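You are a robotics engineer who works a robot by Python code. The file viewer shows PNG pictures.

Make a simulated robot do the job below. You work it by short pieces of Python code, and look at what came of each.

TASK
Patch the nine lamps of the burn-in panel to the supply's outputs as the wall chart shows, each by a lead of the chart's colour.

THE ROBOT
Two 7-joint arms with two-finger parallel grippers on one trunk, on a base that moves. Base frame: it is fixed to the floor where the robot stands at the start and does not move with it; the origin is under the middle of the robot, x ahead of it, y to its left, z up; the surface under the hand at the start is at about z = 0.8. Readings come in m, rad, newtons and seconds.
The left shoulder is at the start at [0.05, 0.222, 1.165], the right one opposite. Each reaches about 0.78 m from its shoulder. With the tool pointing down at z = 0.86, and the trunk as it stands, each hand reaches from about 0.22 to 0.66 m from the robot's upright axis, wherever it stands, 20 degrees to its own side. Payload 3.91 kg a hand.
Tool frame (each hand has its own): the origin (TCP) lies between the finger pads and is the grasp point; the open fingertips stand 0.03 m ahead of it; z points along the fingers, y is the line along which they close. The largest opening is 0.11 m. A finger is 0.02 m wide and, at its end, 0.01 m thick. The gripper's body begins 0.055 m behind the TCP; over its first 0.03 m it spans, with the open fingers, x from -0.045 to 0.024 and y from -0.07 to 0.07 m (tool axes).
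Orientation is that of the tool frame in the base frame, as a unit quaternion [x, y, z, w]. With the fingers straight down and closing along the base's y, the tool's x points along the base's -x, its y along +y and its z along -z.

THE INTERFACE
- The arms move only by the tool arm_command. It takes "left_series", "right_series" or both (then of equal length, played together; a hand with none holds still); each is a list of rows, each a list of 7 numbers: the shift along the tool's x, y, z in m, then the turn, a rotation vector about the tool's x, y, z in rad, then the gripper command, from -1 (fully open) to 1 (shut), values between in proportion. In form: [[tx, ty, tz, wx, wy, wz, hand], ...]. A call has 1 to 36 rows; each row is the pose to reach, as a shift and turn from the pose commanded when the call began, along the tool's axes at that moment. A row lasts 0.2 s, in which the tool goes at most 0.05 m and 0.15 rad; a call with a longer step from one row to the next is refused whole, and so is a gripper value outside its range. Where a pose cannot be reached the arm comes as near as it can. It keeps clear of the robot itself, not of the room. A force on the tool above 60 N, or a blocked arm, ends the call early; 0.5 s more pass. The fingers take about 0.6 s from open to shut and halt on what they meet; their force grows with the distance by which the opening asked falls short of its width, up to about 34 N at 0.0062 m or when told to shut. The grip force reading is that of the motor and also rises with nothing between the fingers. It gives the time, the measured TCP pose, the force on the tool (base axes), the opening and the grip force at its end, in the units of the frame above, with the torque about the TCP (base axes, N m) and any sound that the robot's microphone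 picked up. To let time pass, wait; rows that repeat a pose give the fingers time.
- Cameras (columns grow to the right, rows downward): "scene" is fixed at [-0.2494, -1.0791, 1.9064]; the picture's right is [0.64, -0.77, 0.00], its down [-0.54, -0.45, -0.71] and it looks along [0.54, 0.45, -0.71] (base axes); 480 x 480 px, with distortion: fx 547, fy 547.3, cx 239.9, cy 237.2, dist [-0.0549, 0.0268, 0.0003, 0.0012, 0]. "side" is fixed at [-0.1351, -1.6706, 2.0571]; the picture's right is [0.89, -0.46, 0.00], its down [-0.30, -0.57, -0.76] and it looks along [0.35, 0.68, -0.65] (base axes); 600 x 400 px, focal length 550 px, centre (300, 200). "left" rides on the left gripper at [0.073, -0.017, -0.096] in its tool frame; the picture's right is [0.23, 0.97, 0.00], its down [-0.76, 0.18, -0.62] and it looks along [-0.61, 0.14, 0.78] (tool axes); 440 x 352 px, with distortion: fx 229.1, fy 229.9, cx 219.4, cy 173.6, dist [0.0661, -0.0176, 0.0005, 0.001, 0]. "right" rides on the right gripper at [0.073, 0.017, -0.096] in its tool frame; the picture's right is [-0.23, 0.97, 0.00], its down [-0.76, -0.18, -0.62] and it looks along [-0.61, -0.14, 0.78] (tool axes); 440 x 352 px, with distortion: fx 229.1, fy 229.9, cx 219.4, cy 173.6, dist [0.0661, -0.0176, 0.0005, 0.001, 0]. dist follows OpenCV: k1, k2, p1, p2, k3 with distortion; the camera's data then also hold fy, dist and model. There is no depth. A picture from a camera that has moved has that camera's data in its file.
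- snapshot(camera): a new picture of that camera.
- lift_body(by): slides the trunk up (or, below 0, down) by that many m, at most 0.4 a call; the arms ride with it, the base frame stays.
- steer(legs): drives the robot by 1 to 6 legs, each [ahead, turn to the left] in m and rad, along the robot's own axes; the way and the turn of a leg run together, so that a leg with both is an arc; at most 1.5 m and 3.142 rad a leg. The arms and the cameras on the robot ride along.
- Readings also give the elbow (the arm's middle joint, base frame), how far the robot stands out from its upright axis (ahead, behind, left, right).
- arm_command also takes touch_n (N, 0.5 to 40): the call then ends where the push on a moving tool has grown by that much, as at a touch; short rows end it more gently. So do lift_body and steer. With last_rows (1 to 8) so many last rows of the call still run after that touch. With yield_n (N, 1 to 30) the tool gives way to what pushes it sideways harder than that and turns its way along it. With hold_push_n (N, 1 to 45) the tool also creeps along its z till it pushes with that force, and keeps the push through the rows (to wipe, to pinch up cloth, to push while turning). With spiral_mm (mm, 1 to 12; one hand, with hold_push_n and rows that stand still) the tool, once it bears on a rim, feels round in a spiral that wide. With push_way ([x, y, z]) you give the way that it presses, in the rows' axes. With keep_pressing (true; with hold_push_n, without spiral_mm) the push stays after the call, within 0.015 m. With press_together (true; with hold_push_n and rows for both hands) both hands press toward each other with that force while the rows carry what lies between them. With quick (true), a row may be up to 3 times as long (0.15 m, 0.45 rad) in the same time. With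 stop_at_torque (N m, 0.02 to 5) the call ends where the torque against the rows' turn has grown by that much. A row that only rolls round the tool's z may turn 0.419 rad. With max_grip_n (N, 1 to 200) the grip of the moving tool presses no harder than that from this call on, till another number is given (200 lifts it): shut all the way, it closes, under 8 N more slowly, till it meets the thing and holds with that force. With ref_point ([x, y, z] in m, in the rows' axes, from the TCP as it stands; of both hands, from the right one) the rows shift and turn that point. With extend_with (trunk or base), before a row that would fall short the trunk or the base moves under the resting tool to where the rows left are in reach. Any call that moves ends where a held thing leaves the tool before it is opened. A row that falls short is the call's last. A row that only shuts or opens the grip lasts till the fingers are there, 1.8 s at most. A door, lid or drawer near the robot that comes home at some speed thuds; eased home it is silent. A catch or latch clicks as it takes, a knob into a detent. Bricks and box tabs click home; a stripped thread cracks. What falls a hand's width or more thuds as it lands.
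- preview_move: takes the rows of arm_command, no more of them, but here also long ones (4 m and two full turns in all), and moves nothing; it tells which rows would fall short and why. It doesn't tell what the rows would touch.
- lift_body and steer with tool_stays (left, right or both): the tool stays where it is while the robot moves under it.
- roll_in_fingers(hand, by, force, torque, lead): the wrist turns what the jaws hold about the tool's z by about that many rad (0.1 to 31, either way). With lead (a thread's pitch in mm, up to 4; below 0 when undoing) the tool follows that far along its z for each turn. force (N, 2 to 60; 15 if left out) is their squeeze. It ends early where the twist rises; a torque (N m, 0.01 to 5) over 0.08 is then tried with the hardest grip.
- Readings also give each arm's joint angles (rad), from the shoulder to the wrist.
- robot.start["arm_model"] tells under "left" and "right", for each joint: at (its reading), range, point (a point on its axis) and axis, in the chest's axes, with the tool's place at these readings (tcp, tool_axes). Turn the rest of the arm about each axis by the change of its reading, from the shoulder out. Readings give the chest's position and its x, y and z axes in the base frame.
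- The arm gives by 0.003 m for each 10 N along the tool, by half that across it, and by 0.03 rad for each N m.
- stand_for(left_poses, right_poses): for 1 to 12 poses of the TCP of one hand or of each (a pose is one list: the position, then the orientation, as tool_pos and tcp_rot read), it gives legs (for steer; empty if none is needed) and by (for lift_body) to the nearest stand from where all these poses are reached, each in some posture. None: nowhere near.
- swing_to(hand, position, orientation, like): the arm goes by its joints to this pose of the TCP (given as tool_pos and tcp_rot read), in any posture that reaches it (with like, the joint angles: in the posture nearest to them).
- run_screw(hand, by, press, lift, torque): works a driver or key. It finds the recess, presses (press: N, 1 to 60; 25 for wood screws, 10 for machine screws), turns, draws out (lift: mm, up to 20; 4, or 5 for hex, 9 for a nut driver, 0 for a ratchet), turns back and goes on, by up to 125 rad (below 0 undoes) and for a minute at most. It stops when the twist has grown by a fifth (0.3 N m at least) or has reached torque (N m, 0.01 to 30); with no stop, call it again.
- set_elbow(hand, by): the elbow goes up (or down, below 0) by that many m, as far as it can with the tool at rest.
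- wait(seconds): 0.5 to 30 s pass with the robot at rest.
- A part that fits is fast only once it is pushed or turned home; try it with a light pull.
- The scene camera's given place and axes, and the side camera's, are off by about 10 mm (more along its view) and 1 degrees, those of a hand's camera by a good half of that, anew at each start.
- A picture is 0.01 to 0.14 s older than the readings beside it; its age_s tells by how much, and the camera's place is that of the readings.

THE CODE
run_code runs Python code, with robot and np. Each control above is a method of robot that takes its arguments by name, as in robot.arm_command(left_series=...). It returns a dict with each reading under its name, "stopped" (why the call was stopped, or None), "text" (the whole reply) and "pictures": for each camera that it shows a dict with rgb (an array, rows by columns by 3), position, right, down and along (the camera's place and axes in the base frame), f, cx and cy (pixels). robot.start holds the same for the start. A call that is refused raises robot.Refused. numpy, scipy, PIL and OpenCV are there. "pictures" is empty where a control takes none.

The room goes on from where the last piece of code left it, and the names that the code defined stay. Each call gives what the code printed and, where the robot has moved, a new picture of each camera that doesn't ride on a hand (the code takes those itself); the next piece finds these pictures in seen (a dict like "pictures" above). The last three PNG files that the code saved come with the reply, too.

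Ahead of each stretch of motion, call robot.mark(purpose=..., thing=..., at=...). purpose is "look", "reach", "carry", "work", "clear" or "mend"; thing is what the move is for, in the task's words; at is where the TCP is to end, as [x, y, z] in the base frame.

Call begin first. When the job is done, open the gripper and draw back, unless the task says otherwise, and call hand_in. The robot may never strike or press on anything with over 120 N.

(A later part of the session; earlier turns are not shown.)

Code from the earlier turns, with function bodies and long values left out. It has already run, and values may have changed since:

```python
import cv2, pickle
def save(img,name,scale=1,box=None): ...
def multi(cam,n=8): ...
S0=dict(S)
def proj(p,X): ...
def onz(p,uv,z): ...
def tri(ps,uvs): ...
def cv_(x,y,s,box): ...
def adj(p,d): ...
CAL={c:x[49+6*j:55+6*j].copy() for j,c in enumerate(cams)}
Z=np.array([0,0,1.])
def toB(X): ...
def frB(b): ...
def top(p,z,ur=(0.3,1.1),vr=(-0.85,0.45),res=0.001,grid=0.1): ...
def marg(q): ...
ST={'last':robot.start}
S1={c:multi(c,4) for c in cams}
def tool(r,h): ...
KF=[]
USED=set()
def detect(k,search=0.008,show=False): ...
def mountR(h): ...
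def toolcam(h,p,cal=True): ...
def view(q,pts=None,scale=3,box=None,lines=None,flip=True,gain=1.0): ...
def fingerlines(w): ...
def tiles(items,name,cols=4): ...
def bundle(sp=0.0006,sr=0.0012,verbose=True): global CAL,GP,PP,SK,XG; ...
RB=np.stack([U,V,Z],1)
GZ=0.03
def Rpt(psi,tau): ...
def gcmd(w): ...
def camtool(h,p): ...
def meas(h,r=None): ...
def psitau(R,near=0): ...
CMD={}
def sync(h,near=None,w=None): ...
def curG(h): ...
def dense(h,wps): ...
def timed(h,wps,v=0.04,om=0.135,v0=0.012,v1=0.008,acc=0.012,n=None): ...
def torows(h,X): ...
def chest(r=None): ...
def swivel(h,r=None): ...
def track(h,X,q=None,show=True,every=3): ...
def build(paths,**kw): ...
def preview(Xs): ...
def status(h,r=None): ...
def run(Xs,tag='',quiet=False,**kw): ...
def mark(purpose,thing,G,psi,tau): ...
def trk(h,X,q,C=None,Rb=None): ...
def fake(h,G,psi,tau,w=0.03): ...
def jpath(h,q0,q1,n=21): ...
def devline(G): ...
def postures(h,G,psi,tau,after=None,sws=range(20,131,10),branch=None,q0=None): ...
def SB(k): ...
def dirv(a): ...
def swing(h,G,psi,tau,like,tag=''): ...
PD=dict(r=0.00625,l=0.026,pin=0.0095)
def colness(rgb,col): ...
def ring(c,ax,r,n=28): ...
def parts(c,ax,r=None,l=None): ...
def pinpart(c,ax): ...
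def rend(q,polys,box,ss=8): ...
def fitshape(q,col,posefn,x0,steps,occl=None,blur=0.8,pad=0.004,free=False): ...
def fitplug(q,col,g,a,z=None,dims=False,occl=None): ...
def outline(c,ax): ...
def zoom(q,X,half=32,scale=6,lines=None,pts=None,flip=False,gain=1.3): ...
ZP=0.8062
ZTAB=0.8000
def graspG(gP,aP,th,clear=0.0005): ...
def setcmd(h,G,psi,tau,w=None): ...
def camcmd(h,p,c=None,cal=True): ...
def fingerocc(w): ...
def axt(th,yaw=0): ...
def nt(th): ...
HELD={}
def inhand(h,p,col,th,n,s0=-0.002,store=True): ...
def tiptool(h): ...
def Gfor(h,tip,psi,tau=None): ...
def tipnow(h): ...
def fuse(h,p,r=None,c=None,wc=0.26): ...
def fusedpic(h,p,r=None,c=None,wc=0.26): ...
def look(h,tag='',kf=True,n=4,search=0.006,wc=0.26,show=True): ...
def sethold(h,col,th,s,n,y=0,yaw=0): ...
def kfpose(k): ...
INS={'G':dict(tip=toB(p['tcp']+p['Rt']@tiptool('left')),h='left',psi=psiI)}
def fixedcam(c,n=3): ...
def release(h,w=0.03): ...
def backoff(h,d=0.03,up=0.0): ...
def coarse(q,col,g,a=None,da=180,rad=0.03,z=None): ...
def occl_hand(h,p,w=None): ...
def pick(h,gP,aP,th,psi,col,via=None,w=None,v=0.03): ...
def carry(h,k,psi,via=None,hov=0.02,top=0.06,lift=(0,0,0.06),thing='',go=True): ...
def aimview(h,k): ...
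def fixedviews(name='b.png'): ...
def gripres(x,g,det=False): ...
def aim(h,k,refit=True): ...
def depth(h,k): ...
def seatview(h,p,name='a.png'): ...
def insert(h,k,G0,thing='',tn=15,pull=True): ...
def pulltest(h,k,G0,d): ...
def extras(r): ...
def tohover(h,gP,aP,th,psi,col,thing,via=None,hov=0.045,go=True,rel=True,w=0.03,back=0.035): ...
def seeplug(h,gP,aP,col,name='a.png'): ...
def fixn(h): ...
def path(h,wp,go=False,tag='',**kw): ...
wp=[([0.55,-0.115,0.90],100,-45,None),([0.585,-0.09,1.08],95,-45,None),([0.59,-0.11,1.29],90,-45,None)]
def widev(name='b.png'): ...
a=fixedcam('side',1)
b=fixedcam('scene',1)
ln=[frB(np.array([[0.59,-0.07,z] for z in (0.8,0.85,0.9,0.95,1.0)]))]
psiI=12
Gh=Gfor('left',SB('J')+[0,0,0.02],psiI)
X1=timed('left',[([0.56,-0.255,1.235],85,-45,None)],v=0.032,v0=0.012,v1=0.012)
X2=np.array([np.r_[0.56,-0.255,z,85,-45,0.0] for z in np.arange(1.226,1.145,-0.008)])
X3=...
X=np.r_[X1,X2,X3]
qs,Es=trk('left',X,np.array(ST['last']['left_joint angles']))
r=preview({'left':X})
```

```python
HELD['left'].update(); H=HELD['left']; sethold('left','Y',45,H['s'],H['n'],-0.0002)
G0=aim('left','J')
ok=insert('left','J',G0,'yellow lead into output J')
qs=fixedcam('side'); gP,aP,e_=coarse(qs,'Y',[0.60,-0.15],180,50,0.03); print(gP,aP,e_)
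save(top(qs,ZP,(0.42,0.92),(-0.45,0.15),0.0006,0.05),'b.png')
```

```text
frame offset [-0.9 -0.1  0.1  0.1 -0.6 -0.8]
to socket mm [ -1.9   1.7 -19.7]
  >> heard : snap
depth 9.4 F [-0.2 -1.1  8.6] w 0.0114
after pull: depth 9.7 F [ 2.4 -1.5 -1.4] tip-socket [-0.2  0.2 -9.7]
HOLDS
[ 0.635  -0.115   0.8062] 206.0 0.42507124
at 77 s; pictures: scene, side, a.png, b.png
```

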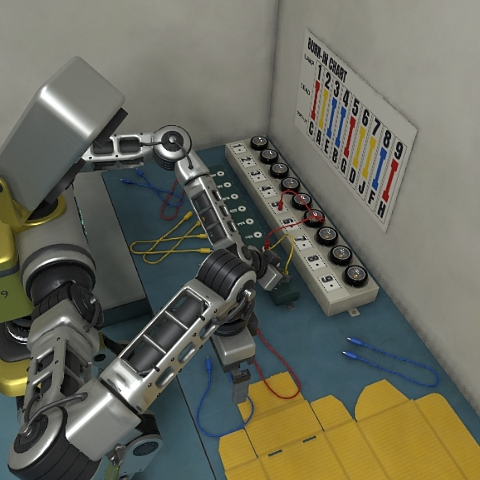

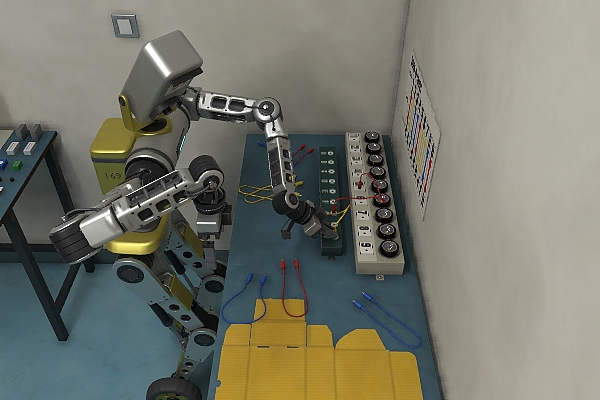

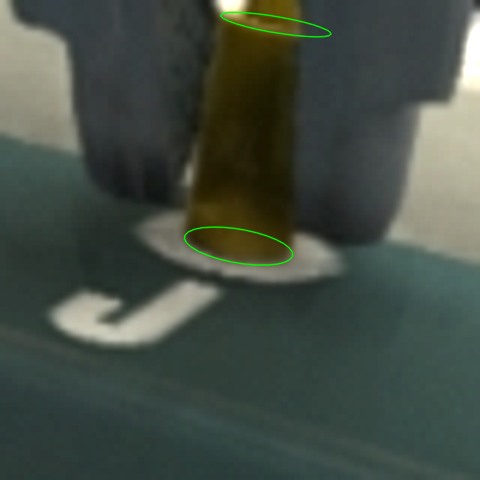

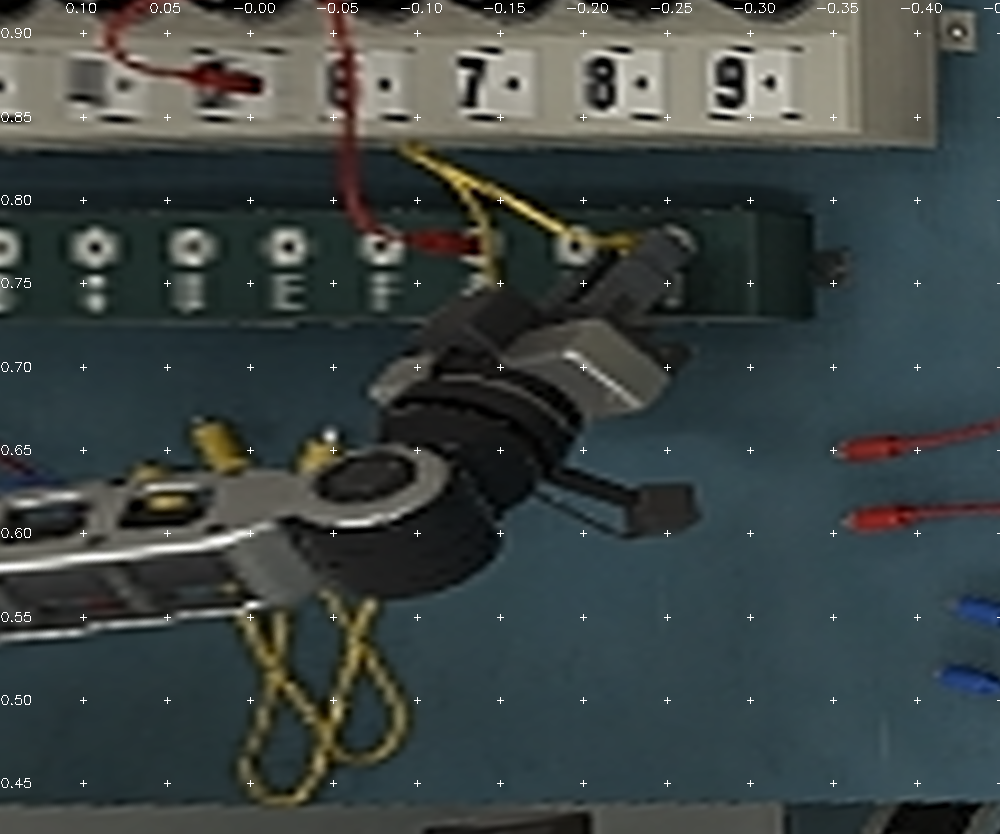

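```python
print(toB(onz(adj(S0['side'],CAL['side']),[cv_(270,414,4.5,(225,120)),cv_(252,413,4.5,(225,120)),cv_(460,420,4.5,(225,120))],ZP)),toB(onz(adj(S0['scene'],CAL['scene']),[cv_(120,527,3.8,(170,125))],ZP)))
gP=np.array([0.585,-0.15,ZP])
for th in (48,55):
    tohover('left',gP,180,th,0,'Y','',go=False,hov=0.06)
    PO=postures('left',graspG(gP,180,th),0,th-90,sws=range(40,131,20),branch='p')
```

```text
[[ 0.6074 -0.1368  0.8062]
 [ 0.5938 -0.136   0.8062]
 [ 0.7507 -0.1404  0.8062]] [[ 0.6009 -0.1362  0.8062]]
my track: margin 0.21 dq 0.15 elbow v 0.07 z 1.11 end [ 1.4   0.36 -1.75  1.23 -1.07  1.77 -2.25]
18 rows: every row is in reach
p80    [ 1.14  0.31 -1.49  1.1  -1.38  1.85 -2.3 ] m 0.16 E [0.53 0.04 1.04] | swing dq 1.2 dev 0.04 zmin 0.79 Ev 0.04
p100   [ 1.33  0.29 -1.84  1.1  -1.09  1.67 -2.36] m 0.33 E [0.54 0.04 1.09] | swing dq 1.2 dev 0.05 zmin 0.78 Ev 0.04
p120   [ 1.5   0.22 -2.18  1.1  -0.8   1.52 -2.47] m 0.38 E [0.56 0.02 1.13] | swing dq 1.5 dev 0.06 zmin 0.78 Ev 0.02
my track: margin 0.30 dq 0.15 elbow v 0.08 z 1.12 end [ 1.44  0.41 -1.75  1.38 -1.14  1.67 -2.19]
17 rows: every row is in reach
p80    [ 1.15  0.38 -1.49  1.27 -1.44  1.77 -2.22] m 0.24 E [0.52 0.06 1.05] | swing dq 1.1 dev 0.04 zmin 0.79 Ev 0.06
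p100   [ 1.37  0.36 -1.85  1.27 -1.17  1.56 -2.28] m 0.44 E [0.54 0.06 1.1 ] | swing dq 1.1 dev 0.05 zmin 0.79 Ev 0.06
p120   [ 1.56  0.27 -2.19  1.27 -0.88  1.38 -2.39] m 0.37 E [0.55 0.03 1.14] | swing dq 1.4 dev 0.06 zmin 0.79 Ev 0.03
at 77 s; pictures: scene, side
```

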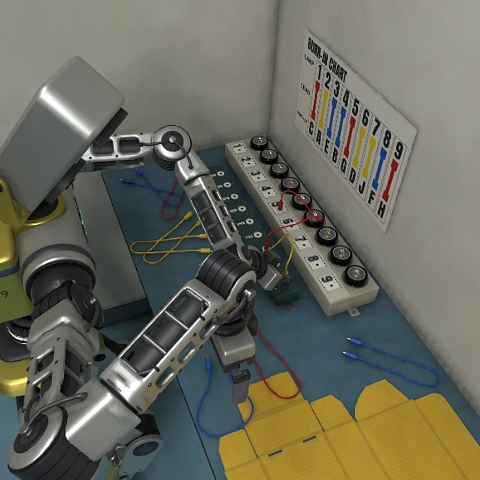

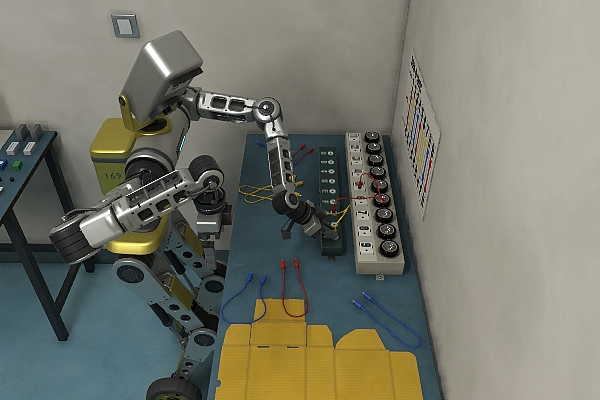

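```python
gP=np.array([0.612,-0.137,ZP])
res_=tohover('left',gP,178,52,-2,'Y','other plug of the yellow lead for lamp 7',hov=0.05)
```

```text
my track: margin 0.23 dq 0.16 elbow v 0.07 z 1.12 end [ 1.43  0.33 -1.79  1.15 -1.12  1.75 -2.36]
17 rows: every row is in reach
left G [ 0.6101 -0.1386  0.8536] psi -2.1 tau -37.9 err mm [-0.8 -1.6 -3. ] w 0.0306 gf 0.0 F [ 0.6 -0.3 -0.1] 
   q [1.449, 0.321, -1.85, 1.14, -1.077, 1.71, -2.382] elbow [0.547 0.047 1.12 ] chest z 1.1623
fused TCP minus commanded (mm) [-1.1 -0.4 -2.9] rot (mrad) [-1.5 -1.1 -1.1]
plug [ 0.6098 -0.1431  0.8062] heading 156.8 err 0.089 moved mm [-2.2 -6.1  0. ]
at 81 s; pictures: scene, side, a.png
```

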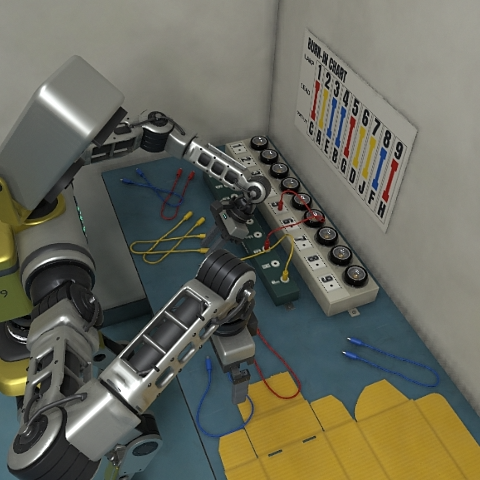

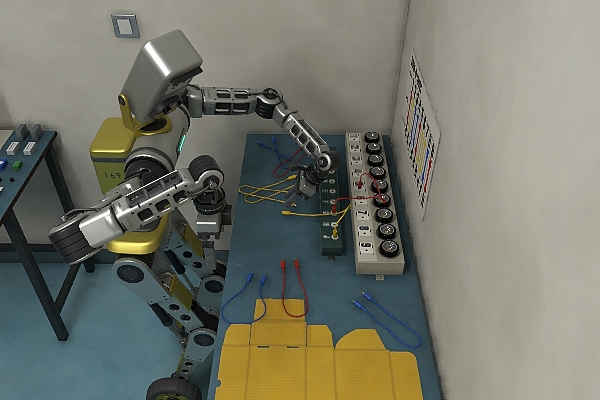

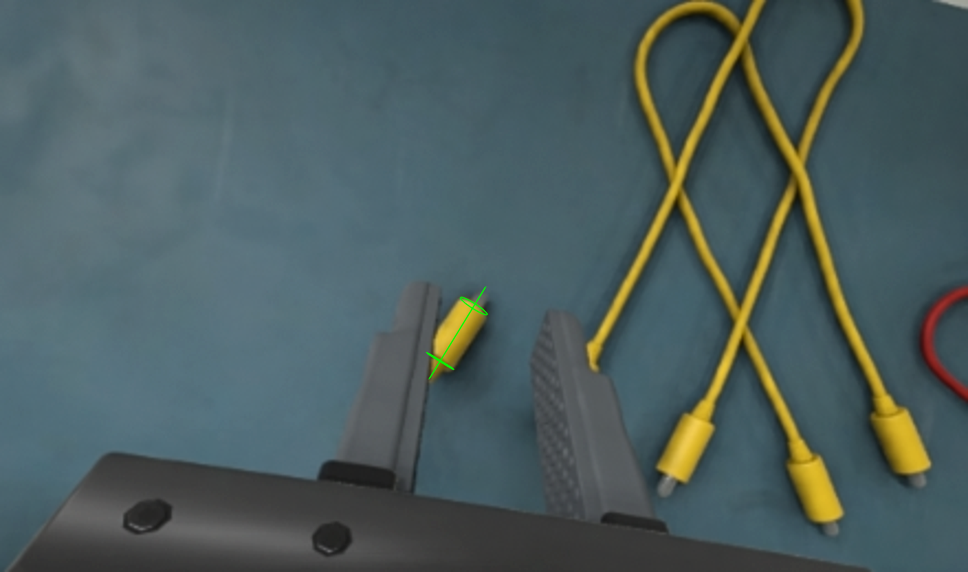

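```python
def plugpose(x):
    "x: u, v, heading, pitch (deg, pin down); the front rim rests on the bench"
    pt=np.radians(x[3]); ax=dirv(x[2])*np.cos(pt)-Z*np.sin(pt)
    z=ZTAB+PD['r']*np.cos(pt)+PD['l']/2*abs(np.sin(pt))
    return frB([x[0],x[1],z]),RB@ax
def fitmulti(views,col,posefn,x0,steps,iters=14):
    "views: (camera, occluders, weight, own shift allowed)"
    x=np.array(list(x0)+[0.0]*(2*sum(v[3] for v in views))); n=len(x0); st=np.array(list(steps)+[0.0007]*(len(x)-n))
    Cn=[colness(v[0]['rgb'],col) for v in views]
    for it in range(iters):
        es=[];Js=[];j=n;errs=[]
        for (q,occl,wt,own),C_ in zip(views,Cn):
            def pose(y,j=j,own=own,q=q):
                c,ax=posefn(y[:n]); return (c+y[j]*q['right']+y[j+1]*q['down'] if own else c),ax
            c,ax=pose(x); uv=proj(q,np.r_[ring(c+ax*0.024,ax,0.014),ring(c-ax*0.024,ax,0.014)]); H_,W_=C_.shape
            box=np.clip(np.r_[np.floor(uv.min(0)),np.ceil(uv.max(0))].astype(int),0,[W_,H_,W_,H_]); I=C_[box[1]:box[3],box[0]:box[2]]
            Wt=rend(q,[np.r_[ring(c+ax*0.019,ax,PD['r']+0.005),ring(c-ax*0.02,ax,PD['r']+0.005)]],box)
            if occl is not None: Wt=Wt*(1-cv2.dilate(rend(q,occl,box),np.ones((3,3))))
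            f=lambda y:cv2.GaussianBlur(rend(q,parts(*pose(y)),box,16 if own else 8),(0,0),0.8)
            e=((f(x)-I)*Wt).ravel(); errs.append(np.sqrt((e**2).sum()/max((Wt**2).sum(),1)))
            es.append(e*wt); Js.append(np.stack([((f(x+d)-f(x-d))*Wt).ravel()/2*wt for d in np.diag(st)],1)); j+=2*own
        e=np.concatenate(es); J=np.concatenate(Js); dx=-np.linalg.solve(J.T@J+1e-2*np.eye(len(x)),J.T@e); x+=np.clip(dx,-3,3)*st
        if np.abs(dx).max()<0.03: break
    return x,np.round(errs,3)
def tiltfit(h,p,col,gP,aP,cams_=('side','scene'),name='a.png',p0=6):
    q=adj(p,CAL[h]); fc=[fixedcam(c,4) for c in cams_]
    x,errs=fitmulti([(q,occl_hand(h,p),0.5,0)]+[(f,None,1,1) for f in fc],col,plugpose,[gP[0],gP[1],aP,p0],[0.0004,0.0004,1.5,2.0])
    print('u %.4f v %.4f heading %.1f pitch %.1f'%tuple(x[:4]),'shifts',(x[4:]*1000).round(1),errs); c,ax=plugpose(x)
    if name: tiles([zoom(q,c,40,5,outline(c,ax))]+[zoom(f,c,16,12,outline(c+x[4+2*i]*f['right']+x[5+2*i]*f['down'],ax)[2:3]) for i,f in enumerate(fc)]+[zoom(q,c,40,5)],name,4)
    return x
gP,aP,_=res_
p=look('left',kf=False,wc=0.1)
x_=tiltfit('left',p,'Y',gP,aP,('side',))
```

```text
fused TCP minus commanded (mm) [-1.3 -0.5 -3.5] rot (mrad) [-1.7 -1.2 -1.2]
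u 0.6103 v -0.1438 heading 154.7 pitch 16.8 shifts [2.4 1.1] [0.073 0.201]
at 81 s; pictures: a.png
```

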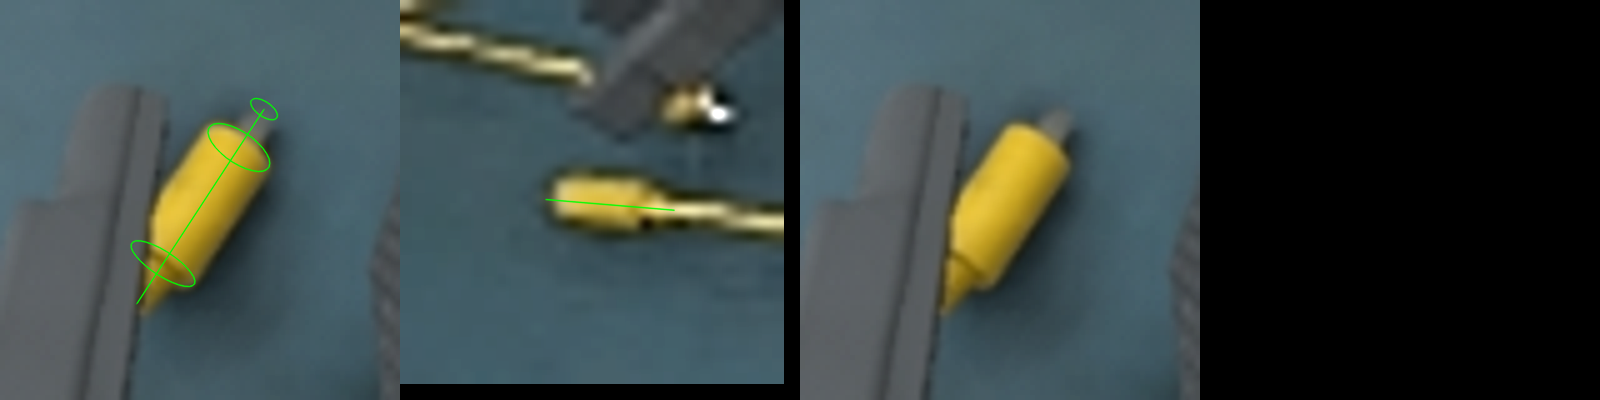

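```python
def resync(h,p,k=1.0):
    CMD[h]['p']=CMD[h]['p']+k*(RB.T@p['tcp']-CMD[h]['p'])
def graspG2(x,el,clear=0.0,up=0.009):
    c,ax=plugpose(x); c=toB(c); ax=toB(ax); d=dirv(x[2]); e=np.radians(el)
    G=np.r_[c[:2],ZTAB+clear+0.01*np.cos(e)]; xt=d*np.sin(e)+Z*np.cos(e)
    return G+d*(up-(G+0.01*xt-c)@ax)/(d@ax)
def pick2(h,x,el,psi,col,via=None,w=None,v=0.03,clear=0.0,up=0.009):
    G=graspG2(x,el,clear,up); tau=el-90
    X=timed(h,(via or [])+[(G+[0,0,0.018],psi,tau,w),(G,psi,tau,w)],v=v,v1=0.003,acc=0.006); X=np.r_[X,[np.r_[G,psi,tau,0.0]]*3]
    r=preview({h:X})
    if 'every row' not in r['text']: return None
    r=run({h:X},'pick'); F=r[h+'_mean force'][2]
    p=look(h,kf=False,wc=0.1); Gt=toB(p['tcp']+GZ*p['Rt'][:,2]); zc=ZTAB+0.01*np.cos(np.radians(el))
    Gt[2]=zc if F>1.0 else max(zc,0.7*Gt[2]+0.3*(zc+clear+0.0003))
    th=el-x[3]; c,ax=plugpose(x); R=Rpt(psi,tau); ct=R.T@(toB(c)-Gt); 
    im=inhand(h,p,col,th,ct@nt(th),ct@axt(th)); H=HELD[h]
    # keep the height above the bench while s shifts
    n=H['n']+(H['s']-ct@axt(th))*np.tan(np.radians(x[3]))
    sethold(h,col,th,H['s'],n,float(np.clip(H['y'],-0.0003,0.0003))); HELD[h]['pic']=p
    print('Fz %.1f  theta %.1f  n %.1f  s expected %.1f'%(F,th,n*1e3,ct@axt(th)*1e3))
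    if r[h+'_grip_width']<0.0095 or r[h+'_grip_width']>0.013: print('GRIP WIDTH ODD')
    return im
resync('left',p)
mark('reach','other plug of the yellow lead for lamp 7',graspG2(x_,60),x_[2]-180,-30)
im=pick2('left',x_,60,x_[2]-180,'Y')
if im is not None:
    H=HELD['left']; p=H['pic']; qs=fixedcam('side',4); cw=p['tcp']+p['Rt']@H['c']; aw=p['Rt']@H['ax']
    tiles([im,zoom(toolcam('left',p),H['c']+H['ax']*0.004,45,7),zoom(qs,cw,26,12,[np.array([cw-aw*0.04,cw+aw*0.022])])],'a.png',3)
```

```text
10 rows: every row is in reach
left G [ 0.611  -0.1445  0.8071] psi -25.1 tau -30.0 err mm [ 1.5 -1.1  2.1] w 0.0115 gf 34.4 F [-0.6 -0.4  0.2] 
   q [1.417, 0.237, -1.906, 1.208, -1.309, 1.621, -2.62] elbow [0.553 0.025 1.11 ] chest z 1.1622
fused TCP minus commanded (mm) [ 1.2 -0.3  1.8] rot (mrad) [ 0.3 -1.6  3.5]
in hand: s -0.5 y -0.5 mm yaw 1.5  err 0.124  n 3.2
Fz -0.0  theta 43.2  n 3.2  s expected -0.5
at 84 s; pictures: scene, side, a.png
```

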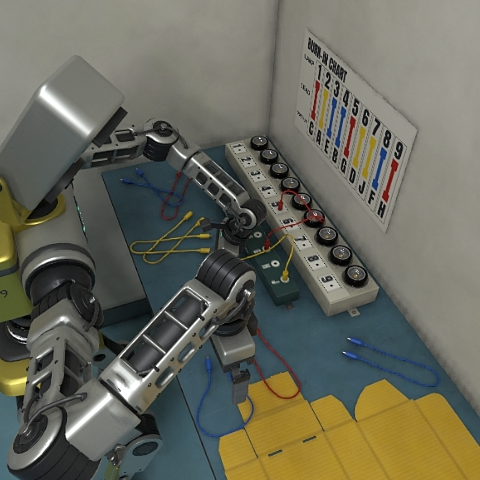

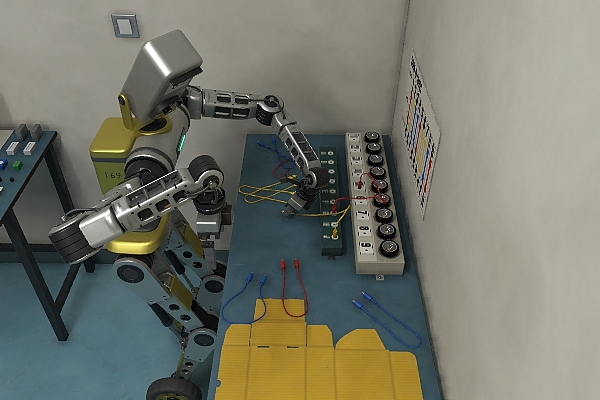

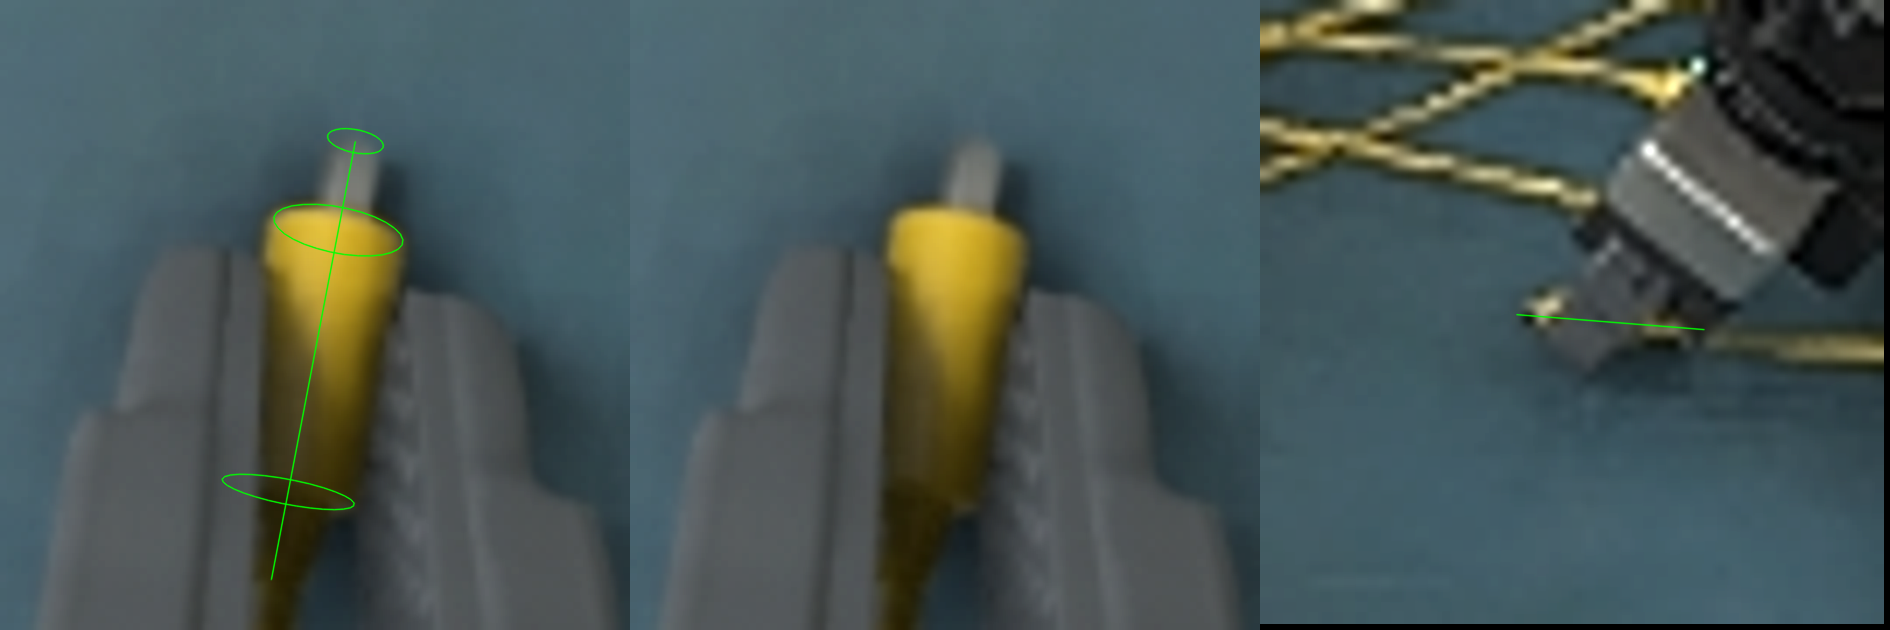

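```python
resync('left',HELD['left']['pic'],0.6)
p=carry('left','7',0,via=[([0.70,-0.20,0.96],-15,5,None)],thing='yellow lead to lamp 7',top=0.075)
fixedviews()
```

```text
my track: margin 0.37 dq 0.16 elbow v 0.06 z 1.12 end [ 1.51  0.22 -1.85  1.25 -2.31  1.   -1.76]
14 rows: every row is in reach
left G [ 0.8691 -0.2093  0.8963] psi 0.1 tau 43.0 err mm [ 4.   1.4 -0. ] w 0.0115 gf 34.5 F [ 0.1 -1.   0.8] 
   q [1.574, 0.187, -1.957, 1.216, -2.232, 0.937, -1.721] elbow [0.561 0.01  1.156] chest z 1.1622
fused TCP minus commanded (mm) [2.7 1.4 0.3] rot (mrad) [-0.7  2.2  2.8]
seen 678
at 87 s; pictures: scene, side, a.png, b.png
```

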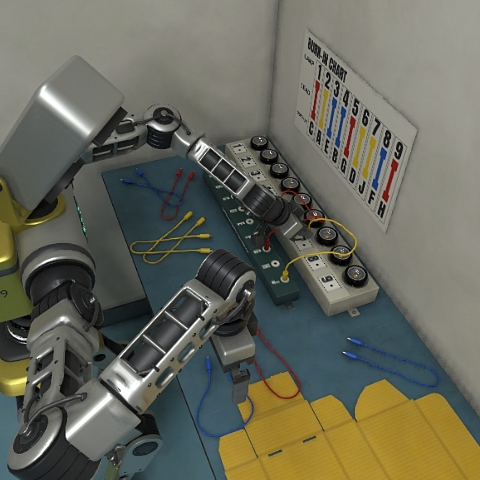

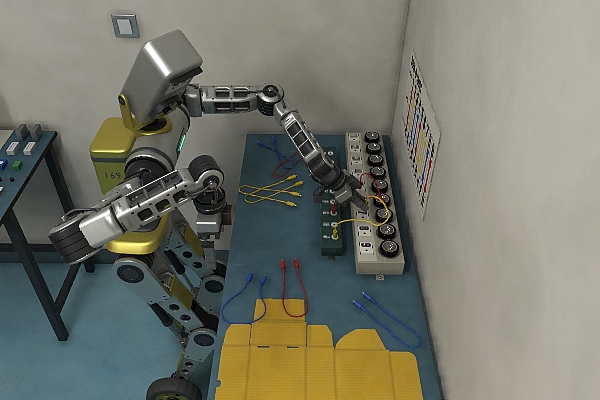

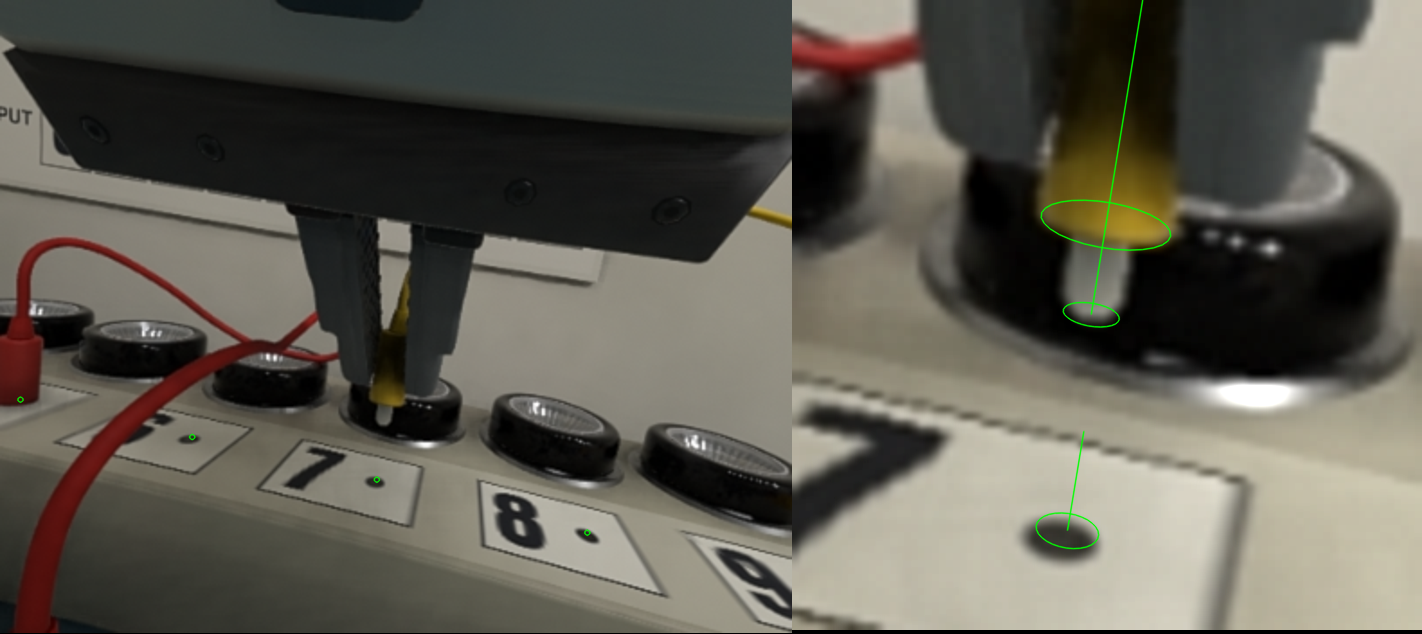

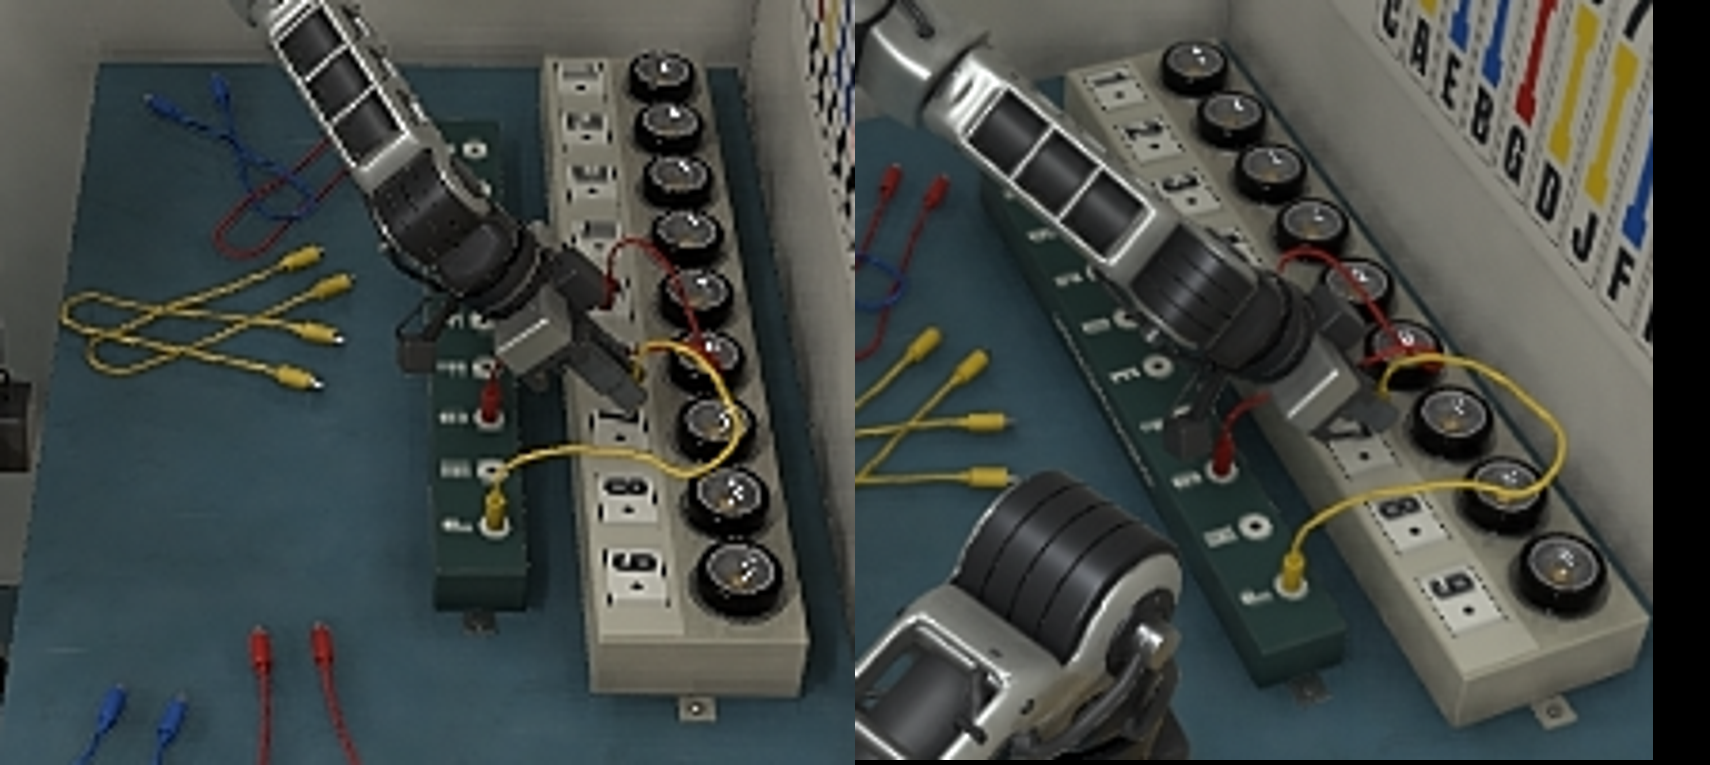

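```python
_look=look
def look(h,tag='',kf=True,n=4,search=0.006,wc=0.05,show=True): return _look(h,tag,kf,n,search,wc,show)
k=KF[-1]; raw=multi('left',4); k['p']=fusedpic('left',raw,wc=0.05); detect(k,0.008)
G0=aim('left','7')
ok=insert('left','7',G0,'yellow lead into lamp 7',tn=13)
```

```text
frame offset [-0.6  0.1  0.1 -0.2 -0.5 -0. ]
to socket mm [ -3.6  -1.1 -20.7]
depth 4.8 F [ 0.1  1.3 10.2] w 0.0115
NOT HOME
at 91 s; pictures: scene, side, a.png
```

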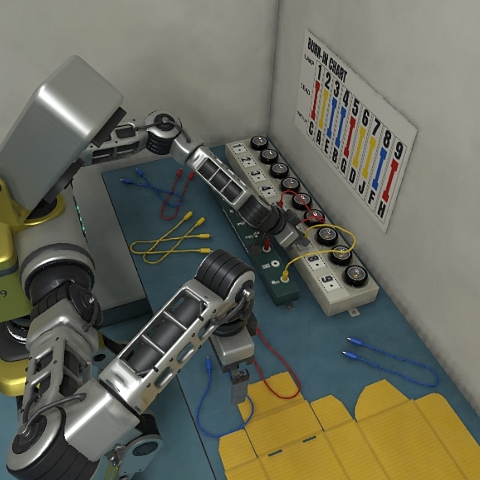

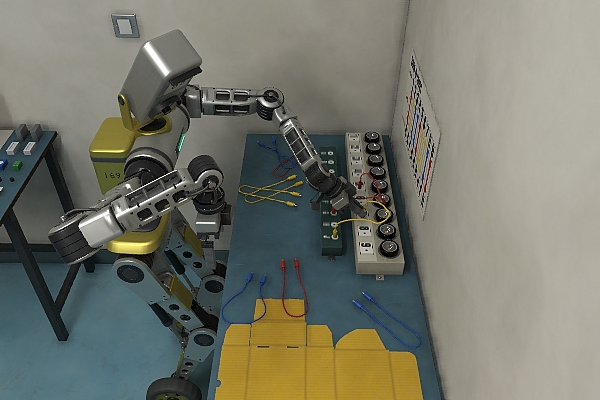

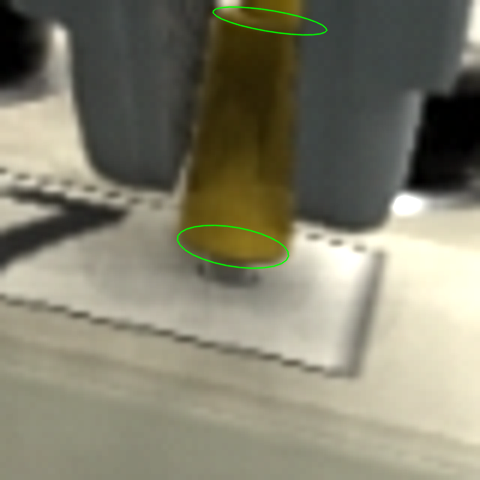

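```python
def pressmore(h,k,G0,zend=-0.018,tn=14):
    c=CMD[h]; psi,tau=c['psi'],c['tau']; z0=curG(h)[2]-G0[2]
    zs=list(np.arange(z0-0.0012,zend,-0.0012))+[zend,zend]
    r=run({h:np.array([np.r_[G0+[0,0,z],psi,tau,0.0] for z in zs])},'press '+k,quiet=True,touch_n=tn)
    d,tip,p=depth(h,k); print('depth %.1f'%d,'F',toB(r[h+'_ft_force']).round(1),'w',r[h+'_grip_width'])
    setcmd(h,G0+[0,0,-d/1000 if r['stopped'] else zend],psi,tau)
    if 'snap' in str(r.get('heard','')) and d>8: return pulltest(h,k,G0,d)
    print('NOT HOME'); seatview(h,p); return False
ok=pressmore('left','7',G0,-0.0175)
```

```text
>> heard : snap
depth 8.3 F [-0.2  0.6  9.8] w 0.0115
after pull: depth 8.9 F [ 4.7 -2.1 -6.3] tip-socket [-1.  -0.8 -8.9]
HOLDS
at 93 s; pictures: scene, side, a.png
```

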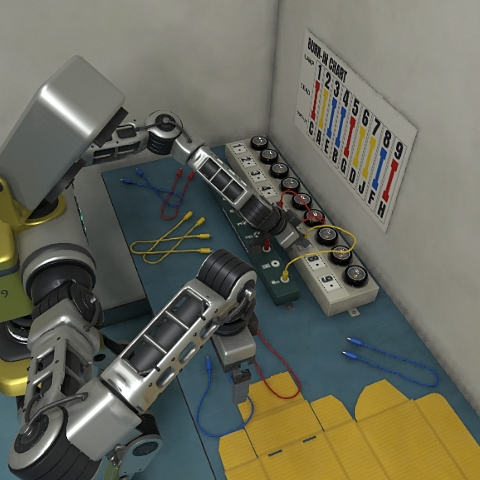

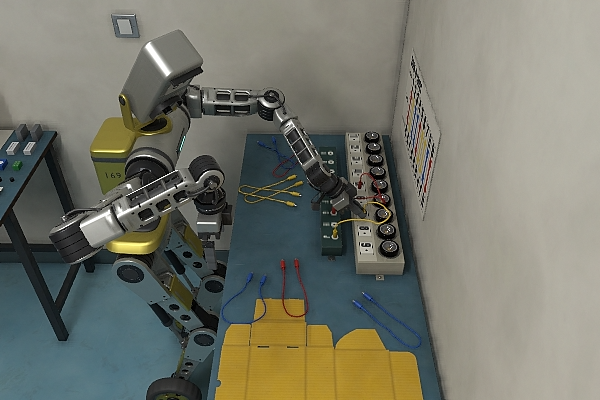

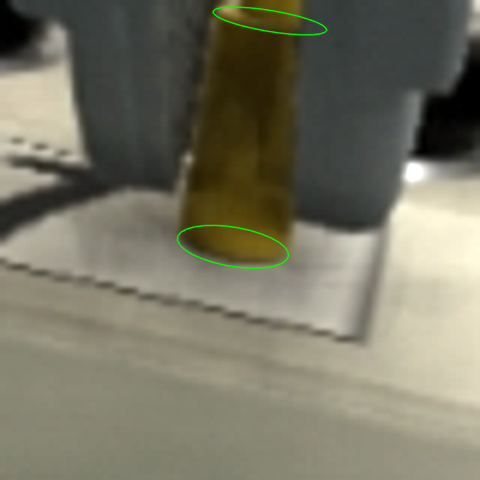

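```python
def pulltest(h,k,G0,d):
    c=CMD[h]; psi,tau=c['psi'],c['tau']; F0=ST['last'].get(h+'_mean force',ST['last'][h+'_ft_force'])[2]
    z0=curG(h)[2]-G0[2]; up=(max(F0,0)+2.7)/1550; zs=z0+up*np.array([0.45,0.85,1,1,1])
    r=run({h:np.array([np.r_[G0+[0,0,z],psi,tau,0.0] for z in zs])},'pull '+k,quiet=True)
    d2,tip,p=depth(h,k); F=toB(r[h+'_mean force']); print('after pull: depth %.1f'%d2,'F',F.round(1),'tip-socket',((tip-SB(k))*1000).round(1))
    seatview(h,p); ok=d2>d-1.2 and F[2]<-0.8
    if ok: USED.add(k); INS[k]=dict(tip=tip,h=h,psi=psi)
    print('HOLDS' if ok else 'CHECK'); return ok
def insert(h,k,G0,thing='',tn=19,zend=-0.0175):
    c=CMD[h]; psi,tau=c['psi'],c['tau']; z0=curG(h)[2]-G0[2]
    zs=[z for z in [0.03,0.024,0.018,0.0125,0.008,0.0045] if z<z0-0.003]+list(np.linspace(0.002,zend,13))+[zend,zend]
    mark('work',thing,G0-[0,0,0.009],psi,tau)
    r=run({h:np.array([np.r_[G0+[0,0,z],psi,tau,0.0] for z in zs])},'insert '+k,quiet=True,touch_n=tn)
    d,tip,p=depth(h,k); print('depth %.1f'%d,'F',toB(r[h+'_ft_force']).round(1),'w',r[h+'_grip_width'])
    setcmd(h,G0+[0,0,-d/1000 if r['stopped'] else zend],psi,tau)
    if not('snap' in str(r.get('heard','')) and d>7.8) : print('NOT HOME'); seatview(h,p); return False
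    return pulltest(h,k,G0,d)
qs=fixedcam('side',4); save(top(qs,ZP,(0.40,0.80),(-0.25,0.37),0.0006,0.05),'b.png')
Y={}
for k,g,a in [('Y2a',[0.62,-0.085],-20),('Y2b',[0.645,-0.04],-20),('Y3a',[0.653,0.019],30),('Y3b',[0.626,0.054],30)]:
    Y[k]=coarse(qs,'Y',g,a,32,0.018); print(k,Y[k])
gP,aP,_=Y['Y2b']; g=graspG(gP,aP,45)
aft=[(g+[0,0,0.06],None,-40,None),(SB('D')+[-0.02,0,0.1],20,35,None),(SB('D')+[0,0,0.02],10,45,None)]
PO=postures('left',g,aP+180,-45,aft,sws=range(30,131,20))
```

```text
Y2a (array([ 0.625 , -0.099 ,  0.8062]), np.float64(-24.0), np.float32(0.29309422))
Y2b (array([ 0.641 , -0.046 ,  0.8062]), np.float64(-20.0), np.float32(0.3143618))
Y3a (array([0.654 , 0.015 , 0.8062]), np.float64(34.0), np.float32(0.30166787))
Y3b (array([0.629 , 0.049 , 0.8062]), np.float64(30.0), np.float32(0.31867716))
n50    [-0.12  0.72 -0.33  2.17  0.39 -0.98 -2.8 ] m 0.20 E [0.26 0.17 0.93] | swing dq 2.7 dev 0.27 zmin 0.81 Ev 0.17 | then m 0.00 dq 2.82 Ev 0.22 Ez 0.94 end [ 0.7  0.8 -0.9  1.9 -2.8  1.3 -2.1]
n70    [ 0.11  0.99 -0.67  2.17  0.32 -0.87 -2.43] m 0.34 E [0.3  0.22 0.99] | swing dq 2.6 dev 0.22 zmin 0.81 Ev 0.22 | then m 0.00 dq 2.82 Ev 0.22 Ez 0.98 end [ 0.7  0.8 -0.9  1.9 -2.8  1.3 -2.1]
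n90    [ 0.65  1.16 -1.33  2.17  0.19 -0.79 -2.01] m 0.34 E [0.35 0.24 1.06] | swing dq 2.5 dev 0.17 zmin 0.80 Ev 0.24 | then m 0.03 dq 2.97 Ev 0.25 Ez 1.07 end [ 1.7  0.7 -2.3  1.9 -2.6  0.9 -1.2]
n110   [ 1.37  1.11 -2.16  2.17  0.02 -0.75 -1.56] m 0.34 E [0.41 0.23 1.12] | swing dq 2.3 dev 0.13 zmin 0.81 Ev 0.23 | then m 0.03 dq 2.90 Ev 0.24 Ez 1.13 end [ 1.7  0.7 -2.3  1.9 -2.6  0.9 -1.2]
p30    [-0.2   0.43 -0.11  2.17 -2.74  1.1   0.01] m 0.13 E [0.23 0.1  0.89] | swing dq 1.9 dev 0.20 zmin 0.81 Ev 0.10 | then m 0.09 dq 0.24 Ev 0.19 Ez 0.89 end [ 1.1  0.9 -1.4  1.9 -2.7  1.2 -1.8]
p50    [-0.12  0.72 -0.33  2.17 -2.75  0.98  0.34] m 0.11 E [0.26 0.17 0.93] | swing dq 2.0 dev 0.16 zmin 0.78 Ev 0.17 | then m 0.09 dq 0.20 Ev 0.19 Ez 0.94 end [ 1.1  0.9 -1.4  1.9 -2.7  1.2 -1.8]
at 93 s; pictures: b.png
```

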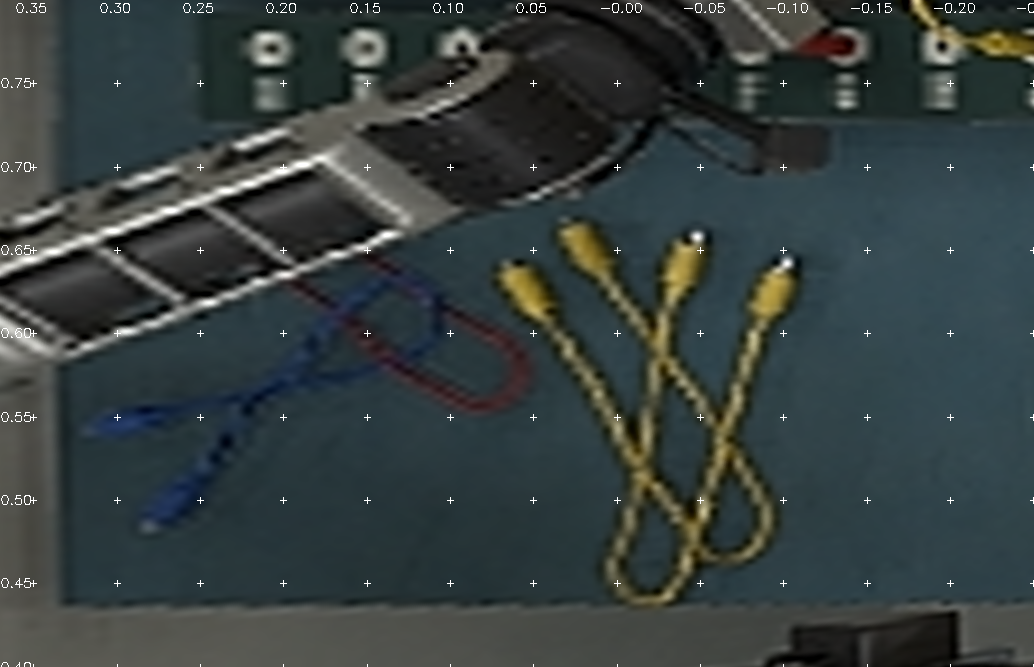

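```python
pk=HELD['left']['pic']
tiles([view(S0['left'],None,10,(55,60,120,120),flip=False,gain=1.3),view(S1['left'],None,10,(320,45,385,110),flip=True,gain=1.3)],'a.png',2)
qk=adj(pk,CAL['left']); save(view(pk,None,4,(260,0,440,130),flip=False,gain=1.3),'b.png')
```

```text
at 93 s; pictures: a.png, b.png
```

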